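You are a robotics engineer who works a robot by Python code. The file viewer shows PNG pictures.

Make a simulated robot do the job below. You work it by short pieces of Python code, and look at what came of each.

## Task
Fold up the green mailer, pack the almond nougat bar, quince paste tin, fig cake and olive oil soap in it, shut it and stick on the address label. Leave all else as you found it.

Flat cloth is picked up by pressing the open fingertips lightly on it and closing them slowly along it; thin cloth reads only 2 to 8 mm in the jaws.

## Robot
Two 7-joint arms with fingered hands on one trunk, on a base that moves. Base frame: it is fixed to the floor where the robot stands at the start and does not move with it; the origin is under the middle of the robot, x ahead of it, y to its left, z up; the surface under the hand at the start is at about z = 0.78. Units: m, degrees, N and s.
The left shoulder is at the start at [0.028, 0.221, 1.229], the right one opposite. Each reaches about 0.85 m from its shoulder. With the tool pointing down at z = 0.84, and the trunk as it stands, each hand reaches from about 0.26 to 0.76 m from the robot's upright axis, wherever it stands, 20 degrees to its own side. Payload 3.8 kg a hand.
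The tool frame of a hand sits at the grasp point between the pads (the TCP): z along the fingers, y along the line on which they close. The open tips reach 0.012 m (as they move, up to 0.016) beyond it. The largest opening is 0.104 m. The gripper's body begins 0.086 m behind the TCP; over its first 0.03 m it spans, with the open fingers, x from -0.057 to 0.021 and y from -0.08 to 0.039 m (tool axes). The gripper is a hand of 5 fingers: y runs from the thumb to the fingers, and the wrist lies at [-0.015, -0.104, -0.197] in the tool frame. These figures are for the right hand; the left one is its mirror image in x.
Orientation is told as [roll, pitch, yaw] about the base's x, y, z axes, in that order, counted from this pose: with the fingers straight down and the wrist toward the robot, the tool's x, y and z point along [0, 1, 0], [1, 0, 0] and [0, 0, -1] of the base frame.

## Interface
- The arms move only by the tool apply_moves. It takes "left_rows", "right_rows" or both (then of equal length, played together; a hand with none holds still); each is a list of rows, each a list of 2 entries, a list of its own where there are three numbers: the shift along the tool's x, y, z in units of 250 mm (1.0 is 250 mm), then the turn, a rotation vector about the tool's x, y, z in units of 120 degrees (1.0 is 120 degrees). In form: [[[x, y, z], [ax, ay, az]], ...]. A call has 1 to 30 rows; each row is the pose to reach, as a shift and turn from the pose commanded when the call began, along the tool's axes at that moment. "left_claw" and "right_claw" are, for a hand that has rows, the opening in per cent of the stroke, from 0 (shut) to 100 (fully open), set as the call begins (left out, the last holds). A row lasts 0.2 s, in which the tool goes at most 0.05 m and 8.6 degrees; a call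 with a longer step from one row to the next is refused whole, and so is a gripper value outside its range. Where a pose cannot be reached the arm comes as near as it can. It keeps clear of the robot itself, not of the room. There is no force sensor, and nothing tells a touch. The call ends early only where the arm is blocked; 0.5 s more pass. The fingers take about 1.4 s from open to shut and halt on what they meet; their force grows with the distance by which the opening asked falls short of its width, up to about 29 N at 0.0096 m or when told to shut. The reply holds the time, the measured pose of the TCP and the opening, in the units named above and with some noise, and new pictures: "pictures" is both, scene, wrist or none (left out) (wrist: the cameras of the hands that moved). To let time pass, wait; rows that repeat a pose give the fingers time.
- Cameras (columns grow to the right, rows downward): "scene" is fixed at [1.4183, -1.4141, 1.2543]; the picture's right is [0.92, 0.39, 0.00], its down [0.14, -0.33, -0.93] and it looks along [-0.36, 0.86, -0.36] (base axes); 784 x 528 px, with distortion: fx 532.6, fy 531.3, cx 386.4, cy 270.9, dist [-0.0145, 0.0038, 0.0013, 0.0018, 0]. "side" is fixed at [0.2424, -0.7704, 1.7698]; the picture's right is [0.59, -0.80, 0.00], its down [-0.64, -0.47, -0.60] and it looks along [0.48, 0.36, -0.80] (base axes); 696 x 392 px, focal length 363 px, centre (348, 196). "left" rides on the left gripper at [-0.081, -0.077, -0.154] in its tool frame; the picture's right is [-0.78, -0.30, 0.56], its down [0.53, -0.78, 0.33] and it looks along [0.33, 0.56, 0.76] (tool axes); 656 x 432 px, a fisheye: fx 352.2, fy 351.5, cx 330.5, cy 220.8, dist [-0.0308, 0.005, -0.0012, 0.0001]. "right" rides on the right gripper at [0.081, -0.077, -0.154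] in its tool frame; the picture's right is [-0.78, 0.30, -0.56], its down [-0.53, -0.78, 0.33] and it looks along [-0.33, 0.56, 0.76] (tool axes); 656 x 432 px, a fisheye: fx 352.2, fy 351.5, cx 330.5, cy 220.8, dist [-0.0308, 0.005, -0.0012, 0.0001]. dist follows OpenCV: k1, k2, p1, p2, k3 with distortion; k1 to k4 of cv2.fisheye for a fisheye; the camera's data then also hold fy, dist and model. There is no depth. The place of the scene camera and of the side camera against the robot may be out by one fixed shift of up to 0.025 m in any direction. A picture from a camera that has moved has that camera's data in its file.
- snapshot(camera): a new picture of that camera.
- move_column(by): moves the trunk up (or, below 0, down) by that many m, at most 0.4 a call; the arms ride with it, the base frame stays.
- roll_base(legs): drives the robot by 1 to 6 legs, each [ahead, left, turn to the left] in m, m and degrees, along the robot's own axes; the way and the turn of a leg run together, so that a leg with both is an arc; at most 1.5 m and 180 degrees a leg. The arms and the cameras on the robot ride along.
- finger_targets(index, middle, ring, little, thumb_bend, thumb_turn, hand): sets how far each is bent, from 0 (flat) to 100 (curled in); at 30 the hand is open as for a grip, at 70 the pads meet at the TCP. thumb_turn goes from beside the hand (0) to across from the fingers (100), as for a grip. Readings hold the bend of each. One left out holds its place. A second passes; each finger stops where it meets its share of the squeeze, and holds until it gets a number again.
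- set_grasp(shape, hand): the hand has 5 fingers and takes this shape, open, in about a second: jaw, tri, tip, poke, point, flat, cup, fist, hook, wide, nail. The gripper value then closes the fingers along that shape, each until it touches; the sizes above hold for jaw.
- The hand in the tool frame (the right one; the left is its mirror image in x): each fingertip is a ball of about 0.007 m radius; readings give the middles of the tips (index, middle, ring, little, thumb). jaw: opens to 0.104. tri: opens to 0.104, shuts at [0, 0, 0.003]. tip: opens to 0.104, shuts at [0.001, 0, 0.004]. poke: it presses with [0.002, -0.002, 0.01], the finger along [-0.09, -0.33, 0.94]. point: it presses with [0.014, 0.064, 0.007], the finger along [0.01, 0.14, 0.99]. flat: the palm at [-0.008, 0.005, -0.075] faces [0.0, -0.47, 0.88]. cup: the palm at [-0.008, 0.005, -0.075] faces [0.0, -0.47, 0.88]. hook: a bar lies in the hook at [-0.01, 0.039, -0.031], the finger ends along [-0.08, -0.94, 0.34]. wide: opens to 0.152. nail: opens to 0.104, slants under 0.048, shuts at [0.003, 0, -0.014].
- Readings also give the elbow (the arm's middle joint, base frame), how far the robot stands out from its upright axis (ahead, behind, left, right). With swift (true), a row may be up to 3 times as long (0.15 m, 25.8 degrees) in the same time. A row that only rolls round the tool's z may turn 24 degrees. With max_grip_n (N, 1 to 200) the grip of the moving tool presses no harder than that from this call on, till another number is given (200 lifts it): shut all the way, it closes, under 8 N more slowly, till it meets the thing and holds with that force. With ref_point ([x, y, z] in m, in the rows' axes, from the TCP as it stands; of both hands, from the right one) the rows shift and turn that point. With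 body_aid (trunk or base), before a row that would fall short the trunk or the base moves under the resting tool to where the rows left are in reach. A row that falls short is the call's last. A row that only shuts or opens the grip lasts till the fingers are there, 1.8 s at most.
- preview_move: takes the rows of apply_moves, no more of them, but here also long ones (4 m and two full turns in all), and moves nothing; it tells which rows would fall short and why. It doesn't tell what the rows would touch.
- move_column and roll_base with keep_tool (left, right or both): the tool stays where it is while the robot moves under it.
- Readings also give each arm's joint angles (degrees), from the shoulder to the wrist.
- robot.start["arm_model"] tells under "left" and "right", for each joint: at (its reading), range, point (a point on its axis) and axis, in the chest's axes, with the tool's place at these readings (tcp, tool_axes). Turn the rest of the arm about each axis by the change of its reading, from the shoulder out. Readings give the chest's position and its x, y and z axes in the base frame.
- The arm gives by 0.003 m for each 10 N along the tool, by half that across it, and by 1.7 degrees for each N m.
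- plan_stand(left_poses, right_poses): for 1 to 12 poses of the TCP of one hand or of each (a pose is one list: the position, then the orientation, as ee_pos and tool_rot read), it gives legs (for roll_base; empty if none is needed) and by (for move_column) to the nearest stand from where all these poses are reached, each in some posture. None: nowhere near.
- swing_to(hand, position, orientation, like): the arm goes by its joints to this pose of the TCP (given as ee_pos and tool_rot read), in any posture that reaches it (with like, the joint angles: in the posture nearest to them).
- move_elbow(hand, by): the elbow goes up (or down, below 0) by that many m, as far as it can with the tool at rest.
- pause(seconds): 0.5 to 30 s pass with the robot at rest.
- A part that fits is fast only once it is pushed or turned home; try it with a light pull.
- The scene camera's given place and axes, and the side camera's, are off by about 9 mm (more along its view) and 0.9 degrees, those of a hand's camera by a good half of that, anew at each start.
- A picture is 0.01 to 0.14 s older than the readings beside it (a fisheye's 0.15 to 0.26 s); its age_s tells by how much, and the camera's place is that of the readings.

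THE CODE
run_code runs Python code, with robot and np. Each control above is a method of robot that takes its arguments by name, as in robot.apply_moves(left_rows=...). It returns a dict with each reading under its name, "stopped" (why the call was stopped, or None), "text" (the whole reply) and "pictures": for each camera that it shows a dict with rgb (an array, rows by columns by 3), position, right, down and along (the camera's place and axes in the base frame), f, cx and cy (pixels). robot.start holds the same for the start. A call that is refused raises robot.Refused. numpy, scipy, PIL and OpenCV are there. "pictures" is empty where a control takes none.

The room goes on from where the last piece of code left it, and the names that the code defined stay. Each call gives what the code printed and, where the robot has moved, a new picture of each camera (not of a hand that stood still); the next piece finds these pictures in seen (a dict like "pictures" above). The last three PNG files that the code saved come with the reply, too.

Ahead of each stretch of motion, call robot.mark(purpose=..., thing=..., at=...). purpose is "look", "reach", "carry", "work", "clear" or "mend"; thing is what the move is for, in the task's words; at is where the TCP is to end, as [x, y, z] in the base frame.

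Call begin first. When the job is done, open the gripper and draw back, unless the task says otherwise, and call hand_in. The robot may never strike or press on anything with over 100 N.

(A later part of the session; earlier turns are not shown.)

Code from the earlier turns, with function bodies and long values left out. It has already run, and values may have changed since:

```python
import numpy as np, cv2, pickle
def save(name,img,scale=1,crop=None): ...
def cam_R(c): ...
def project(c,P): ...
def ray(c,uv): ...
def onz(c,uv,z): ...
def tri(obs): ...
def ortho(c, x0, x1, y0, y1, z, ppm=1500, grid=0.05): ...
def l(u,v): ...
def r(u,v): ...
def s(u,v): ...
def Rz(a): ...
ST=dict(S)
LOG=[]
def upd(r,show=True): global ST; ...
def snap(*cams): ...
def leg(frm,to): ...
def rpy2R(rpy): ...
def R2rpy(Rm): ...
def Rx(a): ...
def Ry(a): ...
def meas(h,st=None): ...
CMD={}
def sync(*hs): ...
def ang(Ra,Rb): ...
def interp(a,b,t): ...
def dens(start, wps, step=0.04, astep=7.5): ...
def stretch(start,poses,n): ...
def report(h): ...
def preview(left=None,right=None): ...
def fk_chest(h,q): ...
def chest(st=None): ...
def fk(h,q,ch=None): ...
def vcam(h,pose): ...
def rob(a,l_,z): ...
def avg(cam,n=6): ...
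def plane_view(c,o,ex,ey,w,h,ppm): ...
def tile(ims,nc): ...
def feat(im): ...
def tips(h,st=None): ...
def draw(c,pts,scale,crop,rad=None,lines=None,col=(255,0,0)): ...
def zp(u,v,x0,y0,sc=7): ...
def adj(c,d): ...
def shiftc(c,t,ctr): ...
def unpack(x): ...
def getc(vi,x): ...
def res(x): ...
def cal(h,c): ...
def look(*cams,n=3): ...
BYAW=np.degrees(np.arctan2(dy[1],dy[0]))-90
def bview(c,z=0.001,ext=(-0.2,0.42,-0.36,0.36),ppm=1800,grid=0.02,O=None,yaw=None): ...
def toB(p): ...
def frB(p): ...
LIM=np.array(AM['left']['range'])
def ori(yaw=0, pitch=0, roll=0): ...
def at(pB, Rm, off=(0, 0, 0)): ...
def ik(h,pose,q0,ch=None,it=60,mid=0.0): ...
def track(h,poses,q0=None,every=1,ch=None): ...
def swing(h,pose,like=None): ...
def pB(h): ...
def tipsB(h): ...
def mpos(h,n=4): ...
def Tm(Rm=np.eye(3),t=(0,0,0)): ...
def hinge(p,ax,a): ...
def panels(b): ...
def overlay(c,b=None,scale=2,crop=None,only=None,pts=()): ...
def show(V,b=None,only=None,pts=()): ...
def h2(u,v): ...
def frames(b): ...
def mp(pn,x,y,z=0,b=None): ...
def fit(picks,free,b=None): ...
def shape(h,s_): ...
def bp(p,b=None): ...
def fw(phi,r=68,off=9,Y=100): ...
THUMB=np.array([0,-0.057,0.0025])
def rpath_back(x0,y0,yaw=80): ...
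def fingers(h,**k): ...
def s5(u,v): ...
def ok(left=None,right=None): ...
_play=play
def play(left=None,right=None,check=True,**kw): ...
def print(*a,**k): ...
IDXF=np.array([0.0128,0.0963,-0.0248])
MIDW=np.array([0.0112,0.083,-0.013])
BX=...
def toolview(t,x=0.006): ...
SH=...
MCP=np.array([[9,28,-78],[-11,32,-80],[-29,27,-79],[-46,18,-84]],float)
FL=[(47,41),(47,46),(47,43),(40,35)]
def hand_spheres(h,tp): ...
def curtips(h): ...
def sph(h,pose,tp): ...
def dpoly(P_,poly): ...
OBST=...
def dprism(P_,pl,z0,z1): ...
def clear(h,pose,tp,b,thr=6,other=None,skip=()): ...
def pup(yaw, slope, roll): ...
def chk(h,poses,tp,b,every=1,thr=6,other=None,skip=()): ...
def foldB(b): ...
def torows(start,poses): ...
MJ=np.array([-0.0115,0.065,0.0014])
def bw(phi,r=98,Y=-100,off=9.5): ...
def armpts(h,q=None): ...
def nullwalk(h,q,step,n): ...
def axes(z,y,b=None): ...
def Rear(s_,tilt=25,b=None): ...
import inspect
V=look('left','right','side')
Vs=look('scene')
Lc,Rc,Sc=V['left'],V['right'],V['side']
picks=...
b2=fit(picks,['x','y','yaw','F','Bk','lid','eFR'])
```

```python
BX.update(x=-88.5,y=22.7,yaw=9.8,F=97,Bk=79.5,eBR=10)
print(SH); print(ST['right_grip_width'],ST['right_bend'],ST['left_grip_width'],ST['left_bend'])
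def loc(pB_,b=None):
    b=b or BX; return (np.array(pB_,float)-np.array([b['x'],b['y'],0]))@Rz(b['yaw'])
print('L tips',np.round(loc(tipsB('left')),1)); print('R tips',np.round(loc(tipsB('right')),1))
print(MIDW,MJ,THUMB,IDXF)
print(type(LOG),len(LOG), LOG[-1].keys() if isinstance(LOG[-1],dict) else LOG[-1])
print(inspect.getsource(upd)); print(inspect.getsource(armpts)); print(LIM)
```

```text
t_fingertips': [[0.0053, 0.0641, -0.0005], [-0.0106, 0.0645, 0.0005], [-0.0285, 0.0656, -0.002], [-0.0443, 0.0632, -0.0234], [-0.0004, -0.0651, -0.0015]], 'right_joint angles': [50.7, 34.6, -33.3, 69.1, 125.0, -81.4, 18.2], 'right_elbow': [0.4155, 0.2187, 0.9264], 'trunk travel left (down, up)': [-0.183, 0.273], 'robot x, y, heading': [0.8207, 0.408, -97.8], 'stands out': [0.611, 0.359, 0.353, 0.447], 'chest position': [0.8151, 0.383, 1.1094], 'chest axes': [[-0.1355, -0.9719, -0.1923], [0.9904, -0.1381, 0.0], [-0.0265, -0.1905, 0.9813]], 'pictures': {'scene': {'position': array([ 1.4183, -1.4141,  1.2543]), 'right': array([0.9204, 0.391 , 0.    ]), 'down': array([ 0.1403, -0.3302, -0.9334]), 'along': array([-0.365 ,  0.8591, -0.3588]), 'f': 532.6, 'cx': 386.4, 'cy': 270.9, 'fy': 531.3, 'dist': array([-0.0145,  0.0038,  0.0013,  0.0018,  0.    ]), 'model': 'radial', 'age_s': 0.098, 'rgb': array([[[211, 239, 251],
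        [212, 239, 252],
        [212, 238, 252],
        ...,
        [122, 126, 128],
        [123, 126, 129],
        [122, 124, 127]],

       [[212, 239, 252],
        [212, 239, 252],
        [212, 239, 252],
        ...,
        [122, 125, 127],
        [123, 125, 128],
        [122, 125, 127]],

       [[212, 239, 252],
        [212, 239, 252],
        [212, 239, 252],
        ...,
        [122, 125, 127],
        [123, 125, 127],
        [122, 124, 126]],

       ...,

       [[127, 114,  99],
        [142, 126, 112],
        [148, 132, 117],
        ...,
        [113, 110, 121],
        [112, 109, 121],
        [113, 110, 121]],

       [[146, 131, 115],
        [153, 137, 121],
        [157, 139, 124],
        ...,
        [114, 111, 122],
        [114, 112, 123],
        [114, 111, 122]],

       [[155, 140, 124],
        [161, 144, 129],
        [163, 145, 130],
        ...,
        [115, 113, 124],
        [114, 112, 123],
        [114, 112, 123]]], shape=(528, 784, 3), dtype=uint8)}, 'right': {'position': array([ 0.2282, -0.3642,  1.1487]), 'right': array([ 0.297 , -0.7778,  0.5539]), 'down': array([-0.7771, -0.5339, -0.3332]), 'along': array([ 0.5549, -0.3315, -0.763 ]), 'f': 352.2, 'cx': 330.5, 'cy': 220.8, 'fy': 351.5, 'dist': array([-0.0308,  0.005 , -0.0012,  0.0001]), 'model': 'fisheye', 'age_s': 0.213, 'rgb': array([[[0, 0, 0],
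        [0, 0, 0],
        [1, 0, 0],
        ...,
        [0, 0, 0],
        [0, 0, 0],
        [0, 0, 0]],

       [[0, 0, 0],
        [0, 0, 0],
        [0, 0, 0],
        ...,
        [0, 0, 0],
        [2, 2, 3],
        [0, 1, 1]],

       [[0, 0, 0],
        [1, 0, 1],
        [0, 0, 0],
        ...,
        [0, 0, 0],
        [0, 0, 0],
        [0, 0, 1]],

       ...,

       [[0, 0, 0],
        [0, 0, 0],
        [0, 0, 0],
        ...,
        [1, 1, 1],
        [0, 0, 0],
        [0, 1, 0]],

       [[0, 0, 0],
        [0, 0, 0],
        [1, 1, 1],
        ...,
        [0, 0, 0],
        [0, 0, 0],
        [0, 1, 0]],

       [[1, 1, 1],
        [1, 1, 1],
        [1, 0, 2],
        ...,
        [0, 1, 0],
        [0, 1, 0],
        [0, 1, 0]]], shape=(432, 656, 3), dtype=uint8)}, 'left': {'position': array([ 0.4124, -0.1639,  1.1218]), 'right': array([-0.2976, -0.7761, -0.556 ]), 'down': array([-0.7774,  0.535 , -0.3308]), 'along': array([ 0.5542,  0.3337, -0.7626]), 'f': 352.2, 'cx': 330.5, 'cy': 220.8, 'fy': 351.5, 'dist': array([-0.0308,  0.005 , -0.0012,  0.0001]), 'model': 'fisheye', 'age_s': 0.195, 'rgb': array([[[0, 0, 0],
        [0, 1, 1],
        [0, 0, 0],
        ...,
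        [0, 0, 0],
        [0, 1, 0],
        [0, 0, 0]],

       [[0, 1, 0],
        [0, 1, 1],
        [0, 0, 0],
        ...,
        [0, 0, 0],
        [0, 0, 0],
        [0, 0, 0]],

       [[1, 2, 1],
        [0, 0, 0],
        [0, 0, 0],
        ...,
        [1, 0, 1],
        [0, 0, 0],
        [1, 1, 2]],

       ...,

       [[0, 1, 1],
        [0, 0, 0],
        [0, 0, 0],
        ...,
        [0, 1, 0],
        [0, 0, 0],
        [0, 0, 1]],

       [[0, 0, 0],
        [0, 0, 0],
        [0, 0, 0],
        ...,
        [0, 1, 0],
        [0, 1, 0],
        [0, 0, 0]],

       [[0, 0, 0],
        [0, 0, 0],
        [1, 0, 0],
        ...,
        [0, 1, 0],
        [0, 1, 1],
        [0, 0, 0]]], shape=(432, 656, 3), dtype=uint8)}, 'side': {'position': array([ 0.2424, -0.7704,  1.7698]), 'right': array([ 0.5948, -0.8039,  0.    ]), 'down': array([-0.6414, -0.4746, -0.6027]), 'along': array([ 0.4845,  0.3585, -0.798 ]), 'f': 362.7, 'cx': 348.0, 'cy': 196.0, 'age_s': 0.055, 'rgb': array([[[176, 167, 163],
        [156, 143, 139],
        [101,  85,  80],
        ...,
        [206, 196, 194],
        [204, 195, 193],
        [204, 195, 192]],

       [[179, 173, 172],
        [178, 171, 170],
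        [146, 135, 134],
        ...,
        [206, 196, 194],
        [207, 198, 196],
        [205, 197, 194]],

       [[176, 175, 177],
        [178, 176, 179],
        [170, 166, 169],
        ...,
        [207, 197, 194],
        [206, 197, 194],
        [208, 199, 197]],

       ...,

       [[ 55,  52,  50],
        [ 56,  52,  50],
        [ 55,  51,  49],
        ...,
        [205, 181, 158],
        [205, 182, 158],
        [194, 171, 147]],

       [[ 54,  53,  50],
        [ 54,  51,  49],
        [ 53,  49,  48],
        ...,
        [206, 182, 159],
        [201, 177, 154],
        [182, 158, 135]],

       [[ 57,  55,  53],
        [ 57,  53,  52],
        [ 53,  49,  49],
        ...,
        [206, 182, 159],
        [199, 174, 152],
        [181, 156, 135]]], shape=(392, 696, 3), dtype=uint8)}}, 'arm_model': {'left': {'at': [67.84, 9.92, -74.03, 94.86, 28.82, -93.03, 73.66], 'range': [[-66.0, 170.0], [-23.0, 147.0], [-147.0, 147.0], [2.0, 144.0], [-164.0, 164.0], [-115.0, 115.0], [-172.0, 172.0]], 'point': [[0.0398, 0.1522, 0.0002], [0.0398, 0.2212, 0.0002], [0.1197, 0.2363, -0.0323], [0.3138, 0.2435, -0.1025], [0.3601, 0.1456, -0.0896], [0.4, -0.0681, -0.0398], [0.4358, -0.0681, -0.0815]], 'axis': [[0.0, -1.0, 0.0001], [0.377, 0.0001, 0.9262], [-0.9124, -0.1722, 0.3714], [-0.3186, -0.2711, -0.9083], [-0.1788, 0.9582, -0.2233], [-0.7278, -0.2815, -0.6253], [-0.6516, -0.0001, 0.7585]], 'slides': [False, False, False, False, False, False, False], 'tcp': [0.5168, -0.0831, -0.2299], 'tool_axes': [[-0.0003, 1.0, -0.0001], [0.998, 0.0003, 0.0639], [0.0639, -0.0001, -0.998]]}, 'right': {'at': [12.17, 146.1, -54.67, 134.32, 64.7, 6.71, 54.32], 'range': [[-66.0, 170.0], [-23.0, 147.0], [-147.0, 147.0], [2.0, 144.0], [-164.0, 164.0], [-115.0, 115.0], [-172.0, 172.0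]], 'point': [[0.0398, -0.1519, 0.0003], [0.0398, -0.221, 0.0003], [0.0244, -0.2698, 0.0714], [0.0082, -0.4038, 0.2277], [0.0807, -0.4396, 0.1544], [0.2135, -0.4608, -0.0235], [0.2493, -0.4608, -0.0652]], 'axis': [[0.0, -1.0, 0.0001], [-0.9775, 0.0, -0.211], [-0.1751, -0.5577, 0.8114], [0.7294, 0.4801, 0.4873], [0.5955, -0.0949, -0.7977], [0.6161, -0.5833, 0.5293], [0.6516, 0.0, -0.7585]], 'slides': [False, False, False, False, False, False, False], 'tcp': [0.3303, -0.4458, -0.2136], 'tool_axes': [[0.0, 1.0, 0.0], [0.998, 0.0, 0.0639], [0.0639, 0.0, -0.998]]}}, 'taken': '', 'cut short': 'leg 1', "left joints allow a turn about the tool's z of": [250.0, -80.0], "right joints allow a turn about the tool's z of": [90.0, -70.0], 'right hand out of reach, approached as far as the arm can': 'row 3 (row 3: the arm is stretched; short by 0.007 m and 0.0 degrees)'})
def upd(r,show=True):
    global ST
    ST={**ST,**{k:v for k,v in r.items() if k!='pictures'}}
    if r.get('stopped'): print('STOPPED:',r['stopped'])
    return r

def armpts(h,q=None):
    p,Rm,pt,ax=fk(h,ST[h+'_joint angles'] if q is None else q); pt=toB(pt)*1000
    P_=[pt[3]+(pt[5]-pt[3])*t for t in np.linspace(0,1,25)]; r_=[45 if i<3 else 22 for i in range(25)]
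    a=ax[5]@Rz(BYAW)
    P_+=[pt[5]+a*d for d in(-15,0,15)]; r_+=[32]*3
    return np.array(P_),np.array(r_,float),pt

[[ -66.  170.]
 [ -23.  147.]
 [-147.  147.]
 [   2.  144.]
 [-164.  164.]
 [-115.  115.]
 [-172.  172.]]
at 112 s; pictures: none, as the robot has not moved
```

```python
for k_,v_ in SH.items(): print(k_,np.round(v_,1).tolist())
print(ST['right_grip_width'],ST['right_bend'],ST['left_grip_width'],ST['left_bend'])
print('L tips',np.round(loc(tipsB('left')),1).tolist()); print('R tips',np.round(loc(tipsB('right')),1).tolist())
print(MIDW,MJ,THUMB,IDXF)
print(np.round(curtips('left'),1).tolist())
print('R tcp',loc(pB('right')), np.round(Rz(-BX['yaw'])@Rz(-BYAW)@CMD['right'][1],2))
```

```text
jaw [[5.5, 57.6, 3.4], [-11.3, 59.0, 4.5], [-28.0, 59.0, 0.4], [-43.0, 57.0, -19.0], [0.0, -59.5, 2.0]]
wide [[6.0, 83.0, -14.0], [-11.0, 83.0, -12.7], [-28.0, 83.0, -16.0], [-46.0, 78.0, -37.0], [1.0, -83.0, -15.0]]
shut [[7.0, 5.0, 4.0], [-11.0, 5.0, 4.0], [-27.5, 5.0, 0.0], [-42.0, 6.0, -12.0], [0.0, -9.0, 3.0]]
flat [[12.5, 96.3, -24.5], [-10.5, 106.0, -19.0], [-33.0, 96.5, -23.7], [-53.0, 76.0, -37.0], [40.0, 42.0, -48.0]]
j76 [[6.1, 64.0, -0.1], [-10.8, 65.6, 0.2], [-28.7, 65.8, -3.5], [-44.3, 63.2, -23.4], [-0.4, -65.1, -1.5]]
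0.1152 [28.0, 27.0, 26.0, 23.0, 18.0, 97.0] 0.152 [14.0, 16.0, 13.0, 0.0, 0.0, 100.0]
L tips [[12.6, -57.4, 12.7], [13.4, -41.5, 11.2], [15.9, -24.2, 15.9], [13.4, -6.8, 36.1], [-150.0, -47.9, 45.0]]
R tips [[115.4, -107.9, 110.5], [111.2, -109.1, 95.2], [108.8, -113.4, 77.8], [113.3, -135.5, 63.4], [7.0, -170.4, 143.1]]
[ 0.0112  0.083  -0.013 ] [-0.0115  0.065   0.0014] [ 0.     -0.057   0.0025] [ 0.0128  0.0963 -0.0248]
[[5.3, 81.9, -14.1], [-10.6, 82.6, -12.7], [-28.0, 83.7, -17.6], [-45.3, 77.1, -37.0], [0.2, -84.1, -15.6]]
R tcp [  60.5395 -138.3228  124.3   ] [[ 0.25  0.84 -0.49]
 [ 0.14  0.47  0.87]
 [ 0.96 -0.29 -0.  ]]
at 112 s; pictures: none, as the robot has not moved
```

```python
SH['j50']=[[6,31.5,8],[-11,32,8.5],[-27.7,32.5,4.5],[-42.5,32,-11],[0,-33,6.5]]
def tipsw(w):
    ws=[0,50,104,115,152]; A=np.array([SH[k] for k in('shut','j50','jaw','j76','wide')],float)
    return np.array([[np.interp(w,ws,A[:,i,j]) for j in range(3)] for i in range(5)])
def pushsim(h,poses,ws,b,joints,sub=6,start=None,verbose=True,thr=3,skip=()):
    b=dict(b); a=start or CMD[h]; w0=ws[0]; out=[]
    for i,ps in enumerate(poses):
        for s_ in np.arange(1,sub+1)/sub:
            p_=interp(a,ps,s_); w=ws[i]+(ws[i+1]-ws[i])*s_
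            n_,P_,r_=sph(h,p_,tipsw(w)); who={}
            for j,pn in joints.items():
                for _ in range(60):
                    d=dpoly(P_,panels(b)[pn])-r_-1
                    if d.min()>=0: break
                    b[j]+=0.5
                who[j]=(round(b[j]),str(n_[d.argmin()]),int(d.min()))
        a=ps; out.append(dict(b))
        if verbose: print(i,'w',round(w),who,clear(h,ps,tipsw(w),b,thr,skip=tuple(joints.values())+tuple(skip)))
    return out
def RearY(s_,yaw,tilt=25,b=None): return Rz(yaw)@Rear(s_,tilt,b)
MWr=np.array([-0.011,0.083,-0.0127])
wpa=[at(bp((116,-160,76)),interp((np.zeros(3),CMD['right'][1]),(np.zeros(3),RearY(-1,14)),0.55)[1],MWr),
     at(bp((102,-180,46)),RearY(-1,15),MWr),
     at(bp((64,-174,43)),RearY(-1,13),MWr),
     at(bp((62,-172,43)),RearY(-1,0),MWr)]
ra=dens(CMD['right'],wpa,0.03,7)
print(len(ra))
ws=[115,135]+[152]*(len(ra)-1)
bs=pushsim('right',ra,ws,BX,{'eBR':'eBR'},thr=8)
def tcp_l(y,x=7,z=48): return at(bp((x,y,z)),Rear(-1))
print(loc(toB(ra[-1][0])*1000))
rb=[tcp_l(-162,-14),tcp_l(-161,-6),tcp_l(-158,2),tcp_l(-153,7),tcp_l(-145),tcp_l(-132),tcp_l(-117),tcp_l(-102),tcp_l(-90),tcp_l(-82)]
ws=[152,130,108,86,64]+[48]*6
bs2=pushsim('right',rb,ws,bs[-1],{'eBR':'eBR','eFR':'eFR'},start=ra[-1],thr=6)
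q=track('right',ra+rb,every=3)
```

```text
9
0 w 135 {'eBR': (10, 'little1', 18)} {}
1 w 152 {'eBR': (10, 'little1', 22)} {}
2 w 152 {'eBR': (10, 'middleT', 21)} {}
3 w 152 {'eBR': (10, 'index2', 15)} {}
4 w 152 {'eBR': (10, 'index2', 8)} {}
5 w 152 {'eBR': (19, 'index2', 0)} {}
6 w 152 {'eBR': (38, 'indexT', 0)} {}
7 w 152 {'eBR': (38, 'indexT', 0)} {'thumb2/eFR': 4}
8 w 152 {'eBR': (40, 'indexT', 0)} {'thumb2/eFR': -4, 'thumb1/eFR': -4}
[ -21.     -155.8411   47.6021]
0 w 130 {'eBR': (44, 'indexT', 0), 'eFR': (10, 'thumb2', 0)} {}
1 w 108 {'eBR': (53, 'indexT', 0), 'eFR': (20, 'thumbT', 0)} {}
2 w 86 {'eBR': (60, 'indexT', 0), 'eFR': (47, 'thumbT', 0)} {'littleT/sR': 6}
3 w 64 {'eBR': (70, 'indexT', 0), 'eFR': (66, 'thumbT', 0)} {'littleT/sR': 4}
4 w 48 {'eBR': (82, 'indexT', 0), 'eFR': (78, 'thumbT', 0)} {'littleT/sR': 4, 'little2/sR': 6, 'littleT/table': 6}
5 w 48 {'eBR': (98, 'indexT', 0), 'eFR': (93, 'thumbT', 0)} {'littleT/sR': 4, 'little2/sR': 6, 'littleT/table': 6}
6 w 48 {'eBR': (114, 'indexT', 0), 'eFR': (110, 'thumbT', 0)} {'littleT/sR': 4, 'little2/sR': 6, 'littleT/table': 6}
7 w 48 {'eBR': (128, 'indexT', 0), 'eFR': (126, 'thumbT', 0)} {'littleT/sR': 4, 'little2/sR': 6, 'littleT/table': 6}
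8 w 48 {'eBR': (136, 'indexT', 0), 'eFR': (135, 'thumbT', 0)} {'littleT/base': 4, 'littleT/sR': 5, 'little2/sR': 6, 'littleT/table': 6}
9 w 48 {'eBR': (141, 'indexT', 0), 'eFR': (140, 'thumbT', 0)} {'littleT/base': 4, 'little2/base': 6, 'littleT/table': 6}
0 [ 47  38 -32  74 124 -78  15] err 0.0000 elbow [-302. -388.  145.] wrist [  23. -335.  142.]
3 [ 34  47 -26  87 120 -67   2] err 0.0000 elbow [-358. -426.  142.] wrist [ -35. -365.  134.]
6 [ 17  54 -18 101 121 -55  -4] err 0.0000 elbow [-419. -454.  150.] wrist [-103. -366.  117.]
9 [  8  59 -16 112 116 -35   5] err 0.0000 elbow [-446. -467.  163.] wrist [-146. -339.  118.]
12 [ 15  56 -21 109 112 -36   8] err 0.0002 elbow [-427. -458.  153.] wrist [-127. -327.  118.]
15 [ 18  55 -27 112 105 -31  15] err 0.0000 elbow [-418. -453.  149.] wrist [-133. -292.  118.]
18 [ 21  53 -34 114  96 -28  24] err 0.0000 elbow [-407. -447.  144.] wrist [-139. -257.  118.]
at 112 s; pictures: none, as the robot has not moved
```

```python
Rh=CMD['left'][1]
print(np.round(loc(toB(CMD['left'][0]+Rh@MIDW)*1000),1))
la=[at(bp(p),Rh,MIDW) for p in[(13,-39,17),(12,-10,21),(11,19,18),(11,20,8),(11,20,3)]]
chk('left',la,'wide',BX,thr=4)
wpa=[at(bp((114,-162,76)),interp((np.zeros(3),CMD['right'][1]),(np.zeros(3),RearY(-1,14)),0.55)[1],MWr),
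     at(bp((99,-181,49)),RearY(-1,15),MWr),
     at(bp((66,-176,47)),RearY(-1,11),MWr),
     at(bp((60,-175,47)),RearY(-1,4),MWr)]
ra=dens(CMD['right'],wpa,0.03,7.5)
ws=[115,135]+[152]*(len(ra)-1)
bs=pushsim('right',ra,ws,BX,{'eBR':'eBR'},thr=8)
print(loc(toB(ra[-1][0])*1000))
def tcp_l(y,x=7,z=51,yaw=0): return at(bp((x,y,z)),RearY(-1,yaw))
rb=[tcp_l(-165,-17,yaw=2),tcp_l(-163,-8),tcp_l(-159,2),tcp_l(-153,7),tcp_l(-145),tcp_l(-132),tcp_l(-117),tcp_l(-102),tcp_l(-90),tcp_l(-83)]
ws=[152,130,108,86,64]+[48]*6
bs2=pushsim('right',rb,ws,bs[-1],{'eBR':'eBR','eFR':'eFR'},start=ra[-1],thr=6)
print(clear('right',rb[-1],tipsw(48),bs2[-1],25,other=(la[-1],'wide')))
print(clear('left',la[-1],'wide',bs2[-1],25))
track('left',la,every=9)
print(preview(la+[la[-1]]*(len(ra)-5),ra))
```

```text
[ 12.5 -38.9   3. ]
left 3 {'middleT/base': -3, 'indexT/base': -2, 'middleT/table': -1, 'ringT/base': 0, 'indexT/table': 0, 'ringT/table': 2}
left 4 {'middleT/base': -8, 'indexT/base': -7, 'middleT/table': -6, 'ringT/base': -5, 'indexT/table': -5, 'ringT/table': -3, 'index2/base': 1, 'middle2/base': 1, 'ring2/base': 3, 'index2/table': 3, 'middle2/table': 3}
0 w 135 {'eBR': (10, 'middleT', 18)} {}
1 w 152 {'eBR': (10, 'little1', 22)} {}
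2 w 152 {'eBR': (10, 'middleT', 19)} {}
3 w 152 {'eBR': (10, 'indexT', 12)} {}
4 w 152 {'eBR': (10, 'index2', 5)} {}
5 w 152 {'eBR': (20, 'index2', 0)} {}
6 w 152 {'eBR': (36, 'indexT', 0)} {}
7 w 152 {'eBR': (40, 'indexT', 0)} {'thumb2/eFR': 5}
[ -23.925  -164.6702   51.6021]
0 w 130 {'eBR': (46, 'indexT', 0), 'eFR': (6, 'thumb2', 0)} {}
1 w 108 {'eBR': (52, 'indexT', 0), 'eFR': (18, 'thumb2', 0)} {}
2 w 86 {'eBR': (60, 'indexT', 0), 'eFR': (46, 'thumbT', 0)} {}
3 w 64 {'eBR': (70, 'indexT', 0), 'eFR': (65, 'thumbT', 0)} {}
4 w 48 {'eBR': (82, 'indexT', 0), 'eFR': (78, 'thumbT', 0)} {}
5 w 48 {'eBR': (98, 'indexT', 0), 'eFR': (93, 'thumbT', 0)} {}
6 w 48 {'eBR': (114, 'indexT', 0), 'eFR': (110, 'thumbT', 0)} {}
7 w 48 {'eBR': (128, 'indexT', 0), 'eFR': (126, 'thumbT', 0)} {}
8 w 48 {'eBR': (136, 'indexT', 0), 'eFR': (135, 'thumbT', 0)} {}
9 w 48 {'eBR': (140, 'indexT', 0), 'eFR': (140, 'thumbT', 0)} {}
{'thumbT/eFR': 0, 'indexT/eBR': 1, 'thumb2/eFR': 2, 'middleT/eBR': 2, 'index2/eBR': 4, 'middle2/eBR': 5, 'littleT/base': 7, 'ringT/eBR': 7, 'little2/base': 9, 'ring2/eBR': 9, 'littleT/table': 9, 'little2/sR': 10, 'littleT/sR': 11, 'little2/table': 11, 'ringT/base': 14, 'ring2/base': 16, 'middle1/eBR': 16, 'ringT/table': 16, 'index1/eBR': 18, 'little1/sR': 18, 'ring2/table': 18, 'littleT/eBR': 19, 'ring1/eBR': 19, 'little1/table': 20, 'thumb1/eFR': 21, 'ring2/Bk': 23, 'ring1/Bk': 23, 'little2/eBR': 23, 'ring2/sR': 24, 'middle1/Bk': 25, 'middle2/Bk': 25}
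{'middleT/base': -8, 'indexT/base': -7, 'middleT/table': -6, 'ringT/base': -5, 'indexT/table': -5, 'ringT/table': -3, 'index2/base': 1, 'middle2/base': 1, 'ring2/base': 3, 'index2/table': 3, 'middle2/table': 3, 'ring2/table': 5, 'thumb1/F': 6, 'palm/F': 8, 'littleT/base': 17, 'littleT/table': 19, 'little2/base': 22, 'little1/F': 23, 'little2/table': 24}
0 [  73   21  -82  119   42 -104   97] err 0.0000 elbow [-213.  297.  194.] wrist [-209.  -29.  239.]
4 [  71   33  -83  128   40 -101   96] err 0.0001 elbow [-239.  356.  195.] wrist [-221.   28.  225.]
every row is in reach
left fingertips at the last pose, as now bent (base frame): [[0.784, -0.042, 0.782], [0.801, -0.043, 0.781], [0.818, -0.044, 0.785], [0.835, -0.042, 0.805], [0.79, 0.119, 0.821]]
right fingertips at the last pose, as now bent (base frame): [[0.624, -0.074, 0.837], [0.619, -0.076, 0.821], [0.608, -0.077, 0.807], [0.583, -0.078, 0.801], [0.608, 0.054, 0.832]]
at 112 s; pictures: scene, side
```

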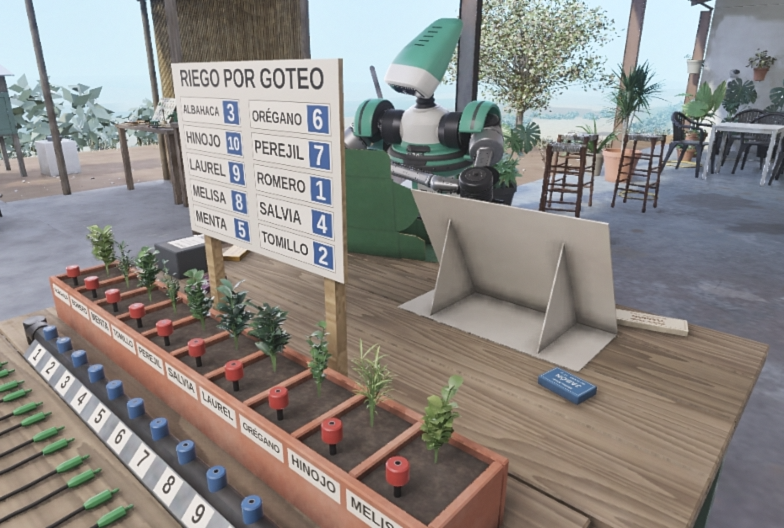

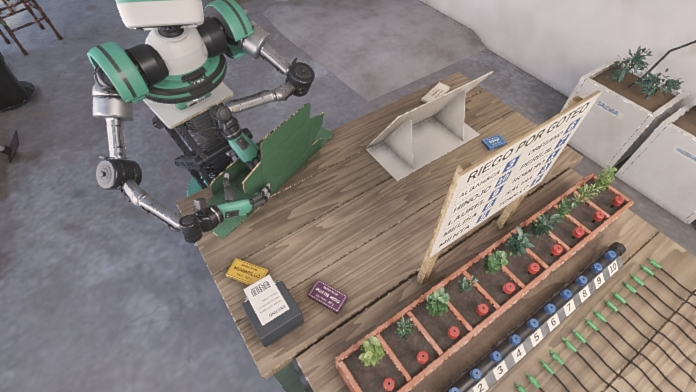

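```python
robot.mark(purpose='reach',thing='green mailer (right ears)',at=ra[-1][0].tolist())
r=play(left=la,right=ra,rc=100,pad=True)
BX['eBR']=40
V=look('left','right','side'); show(V)
print(np.round(loc(tipsB('right')),1).tolist(), np.round(loc(tipsB('left')),1).tolist())
```

```text
left t=114.5 pos [0.789  0.039  0.7926] err mm [-0.8 -2.3  4.6] ang 2.1 w 0.152 q [70.5, 32.7, -82.5, 129.2, 37.7, -102.5, 96.3]
right t=114.5 pos [ 0.6143 -0.01    0.8303] err mm [-1.1  3.6 -0.3] ang 0.2 w 0.152 q [7.2, 60.6, -15.3, 111.7, 120.4, -39.3, 0.8]
[[58.1, -172.2, 63.3], [57.6, -176.7, 48.2], [57.5, -187.1, 33.1], [53.0, -213.2, 26.5], [-108.7, -185.5, 58.6]] [[12.0, 3.0, 11.9], [12.9, 18.9, 10.5], [15.4, 36.2, 15.1], [13.0, 53.6, 35.4], [-150.5, 12.4, 44.8]]
at 114 s; pictures: scene, right, left, side, a.png, b.png, c.png
```

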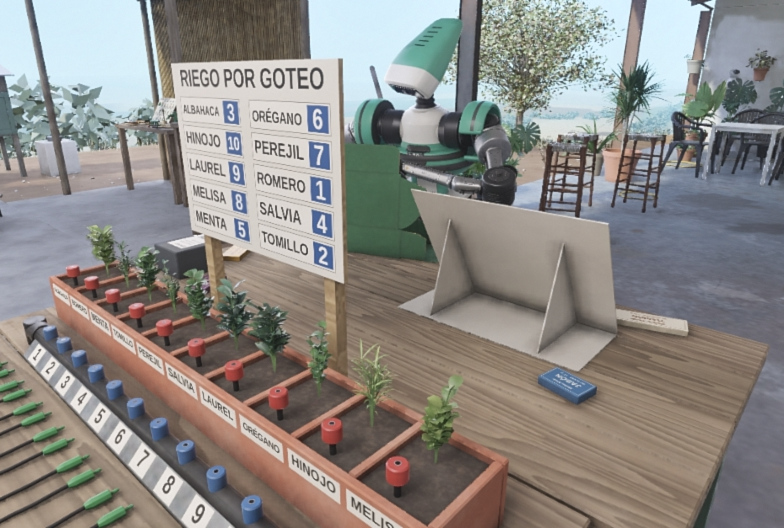

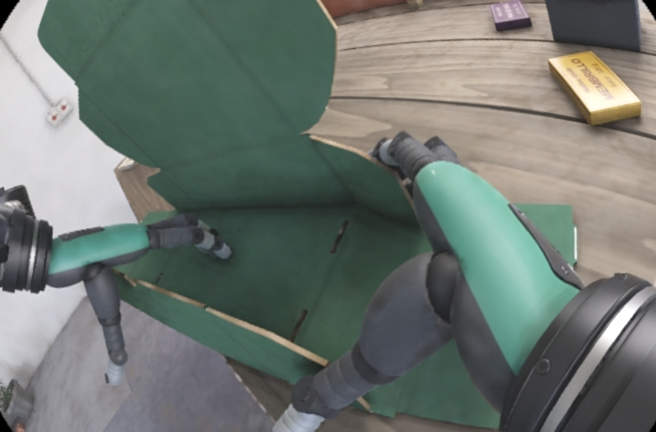

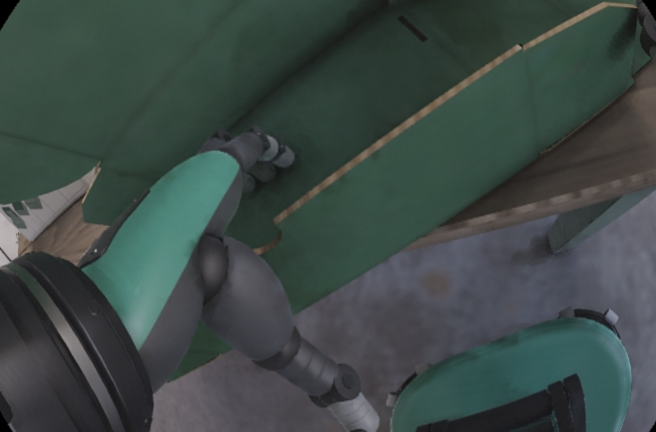

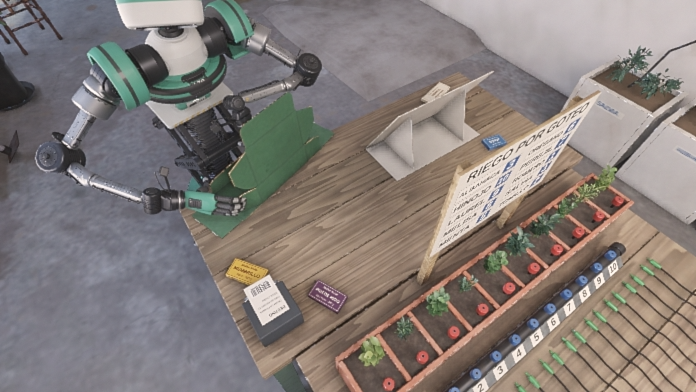

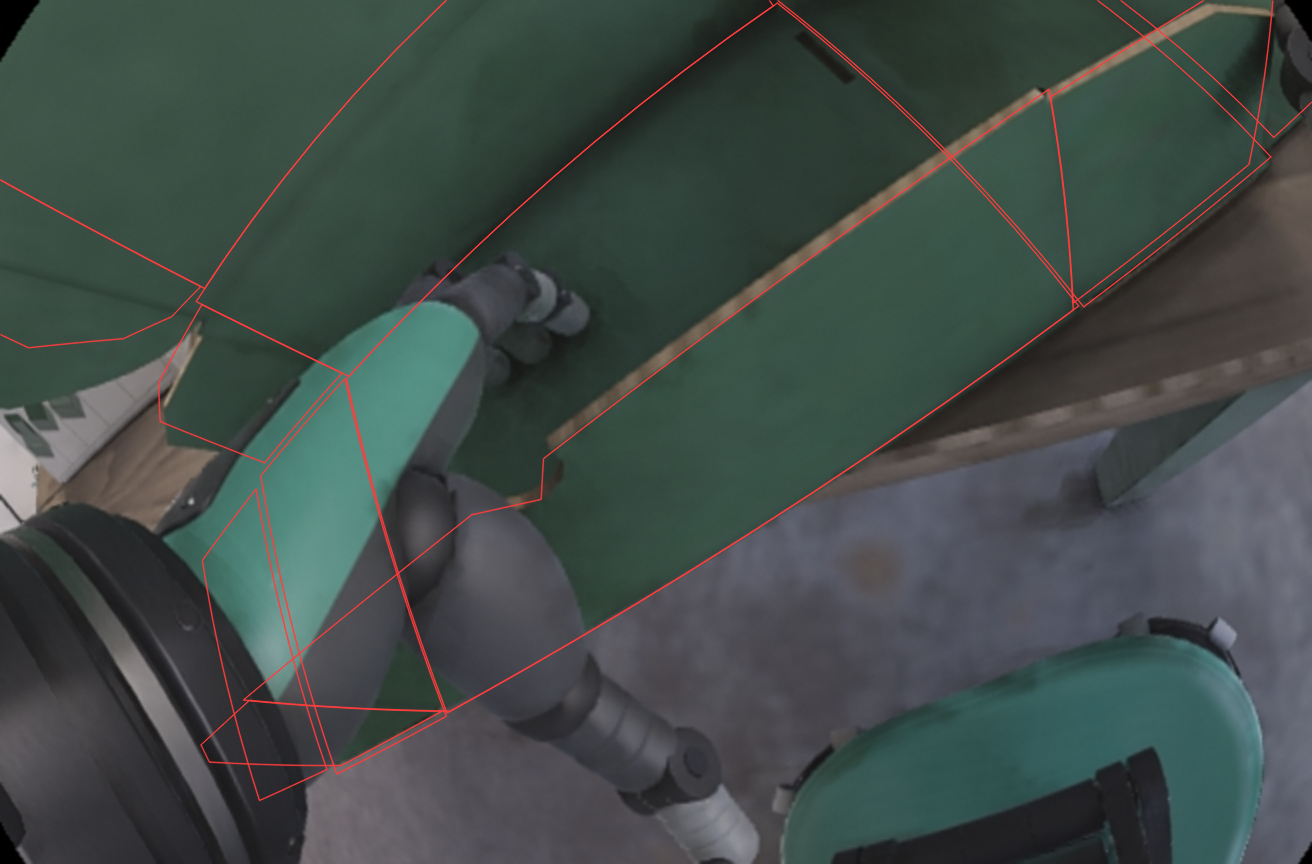

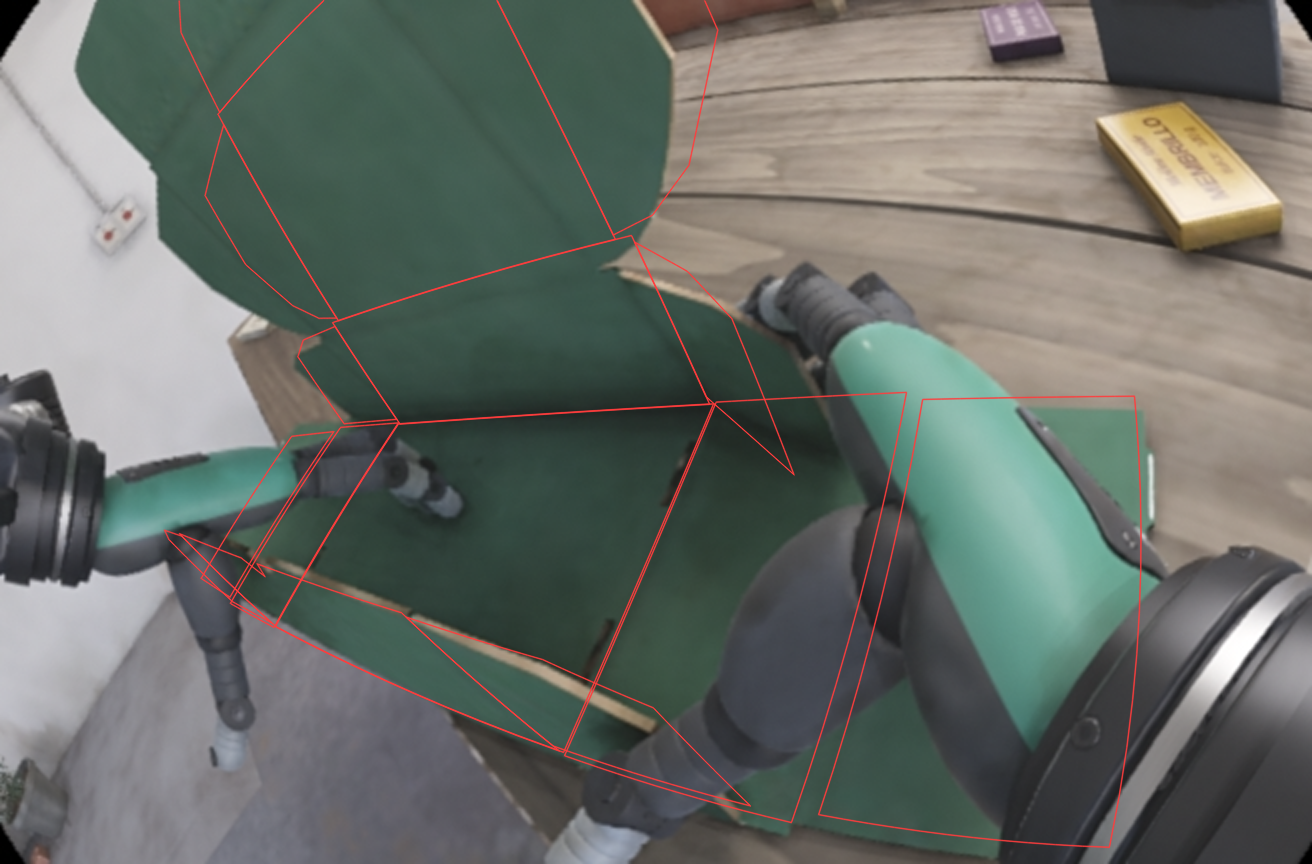

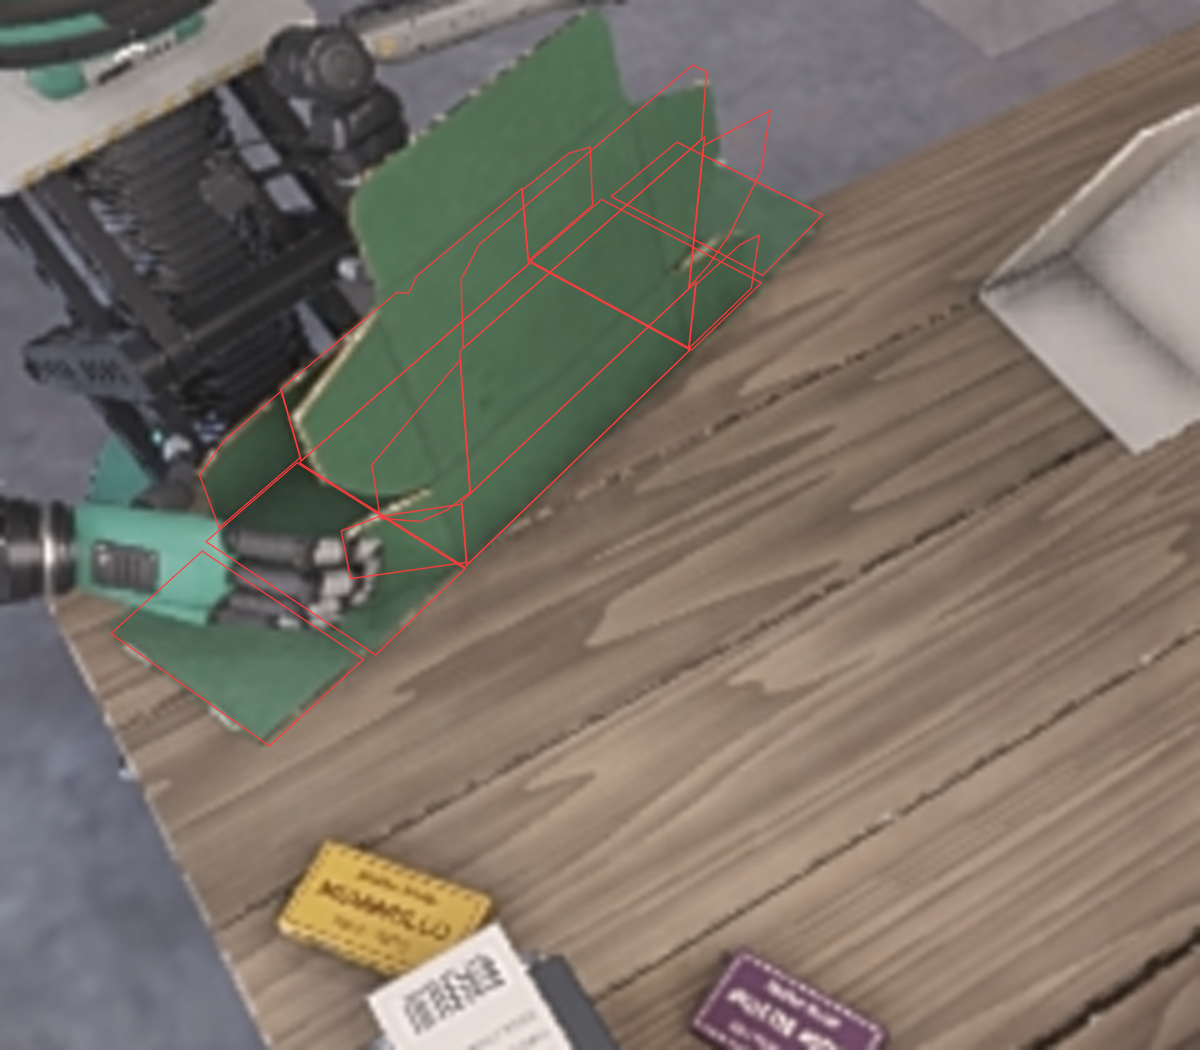

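```python
robot.mark(purpose='work',thing='green mailer (fold right ears in)',at=rb[-1][0].tolist())
r=play(right=rb,rc=32)
BX.update(eBR=140,eFR=140,Bk=78,F=93)
V=look('left','right','side'); show(V)
print(np.round(loc(tipsB('right')),1).tolist(), np.round(curtips('right'),1).tolist())
```

```text
right t=117.0 pos [ 0.6905 -0.0427  0.8312] err mm [-7.5 -0.9  1.2] ang 1.0 w 0.1439 q [22.0, 56.4, -34.2, 115.7, 97.0, -25.5, 24.7]
[[86.9, -99.5, 62.9], [86.1, -105.3, 47.5], [86.5, -115.9, 32.9], [78.1, -136.8, 25.9], [-68.9, -96.8, 55.1]] [[5.7, 79.5, -11.4], [-10.7, 78.7, -10.0], [-28.4, 79.1, -13.4], [-43.7, 70.9, -29.4], [0.1, -76.4, -8.2]]
at 117 s; pictures: scene, right, side, a.png, b.png, c.png
```

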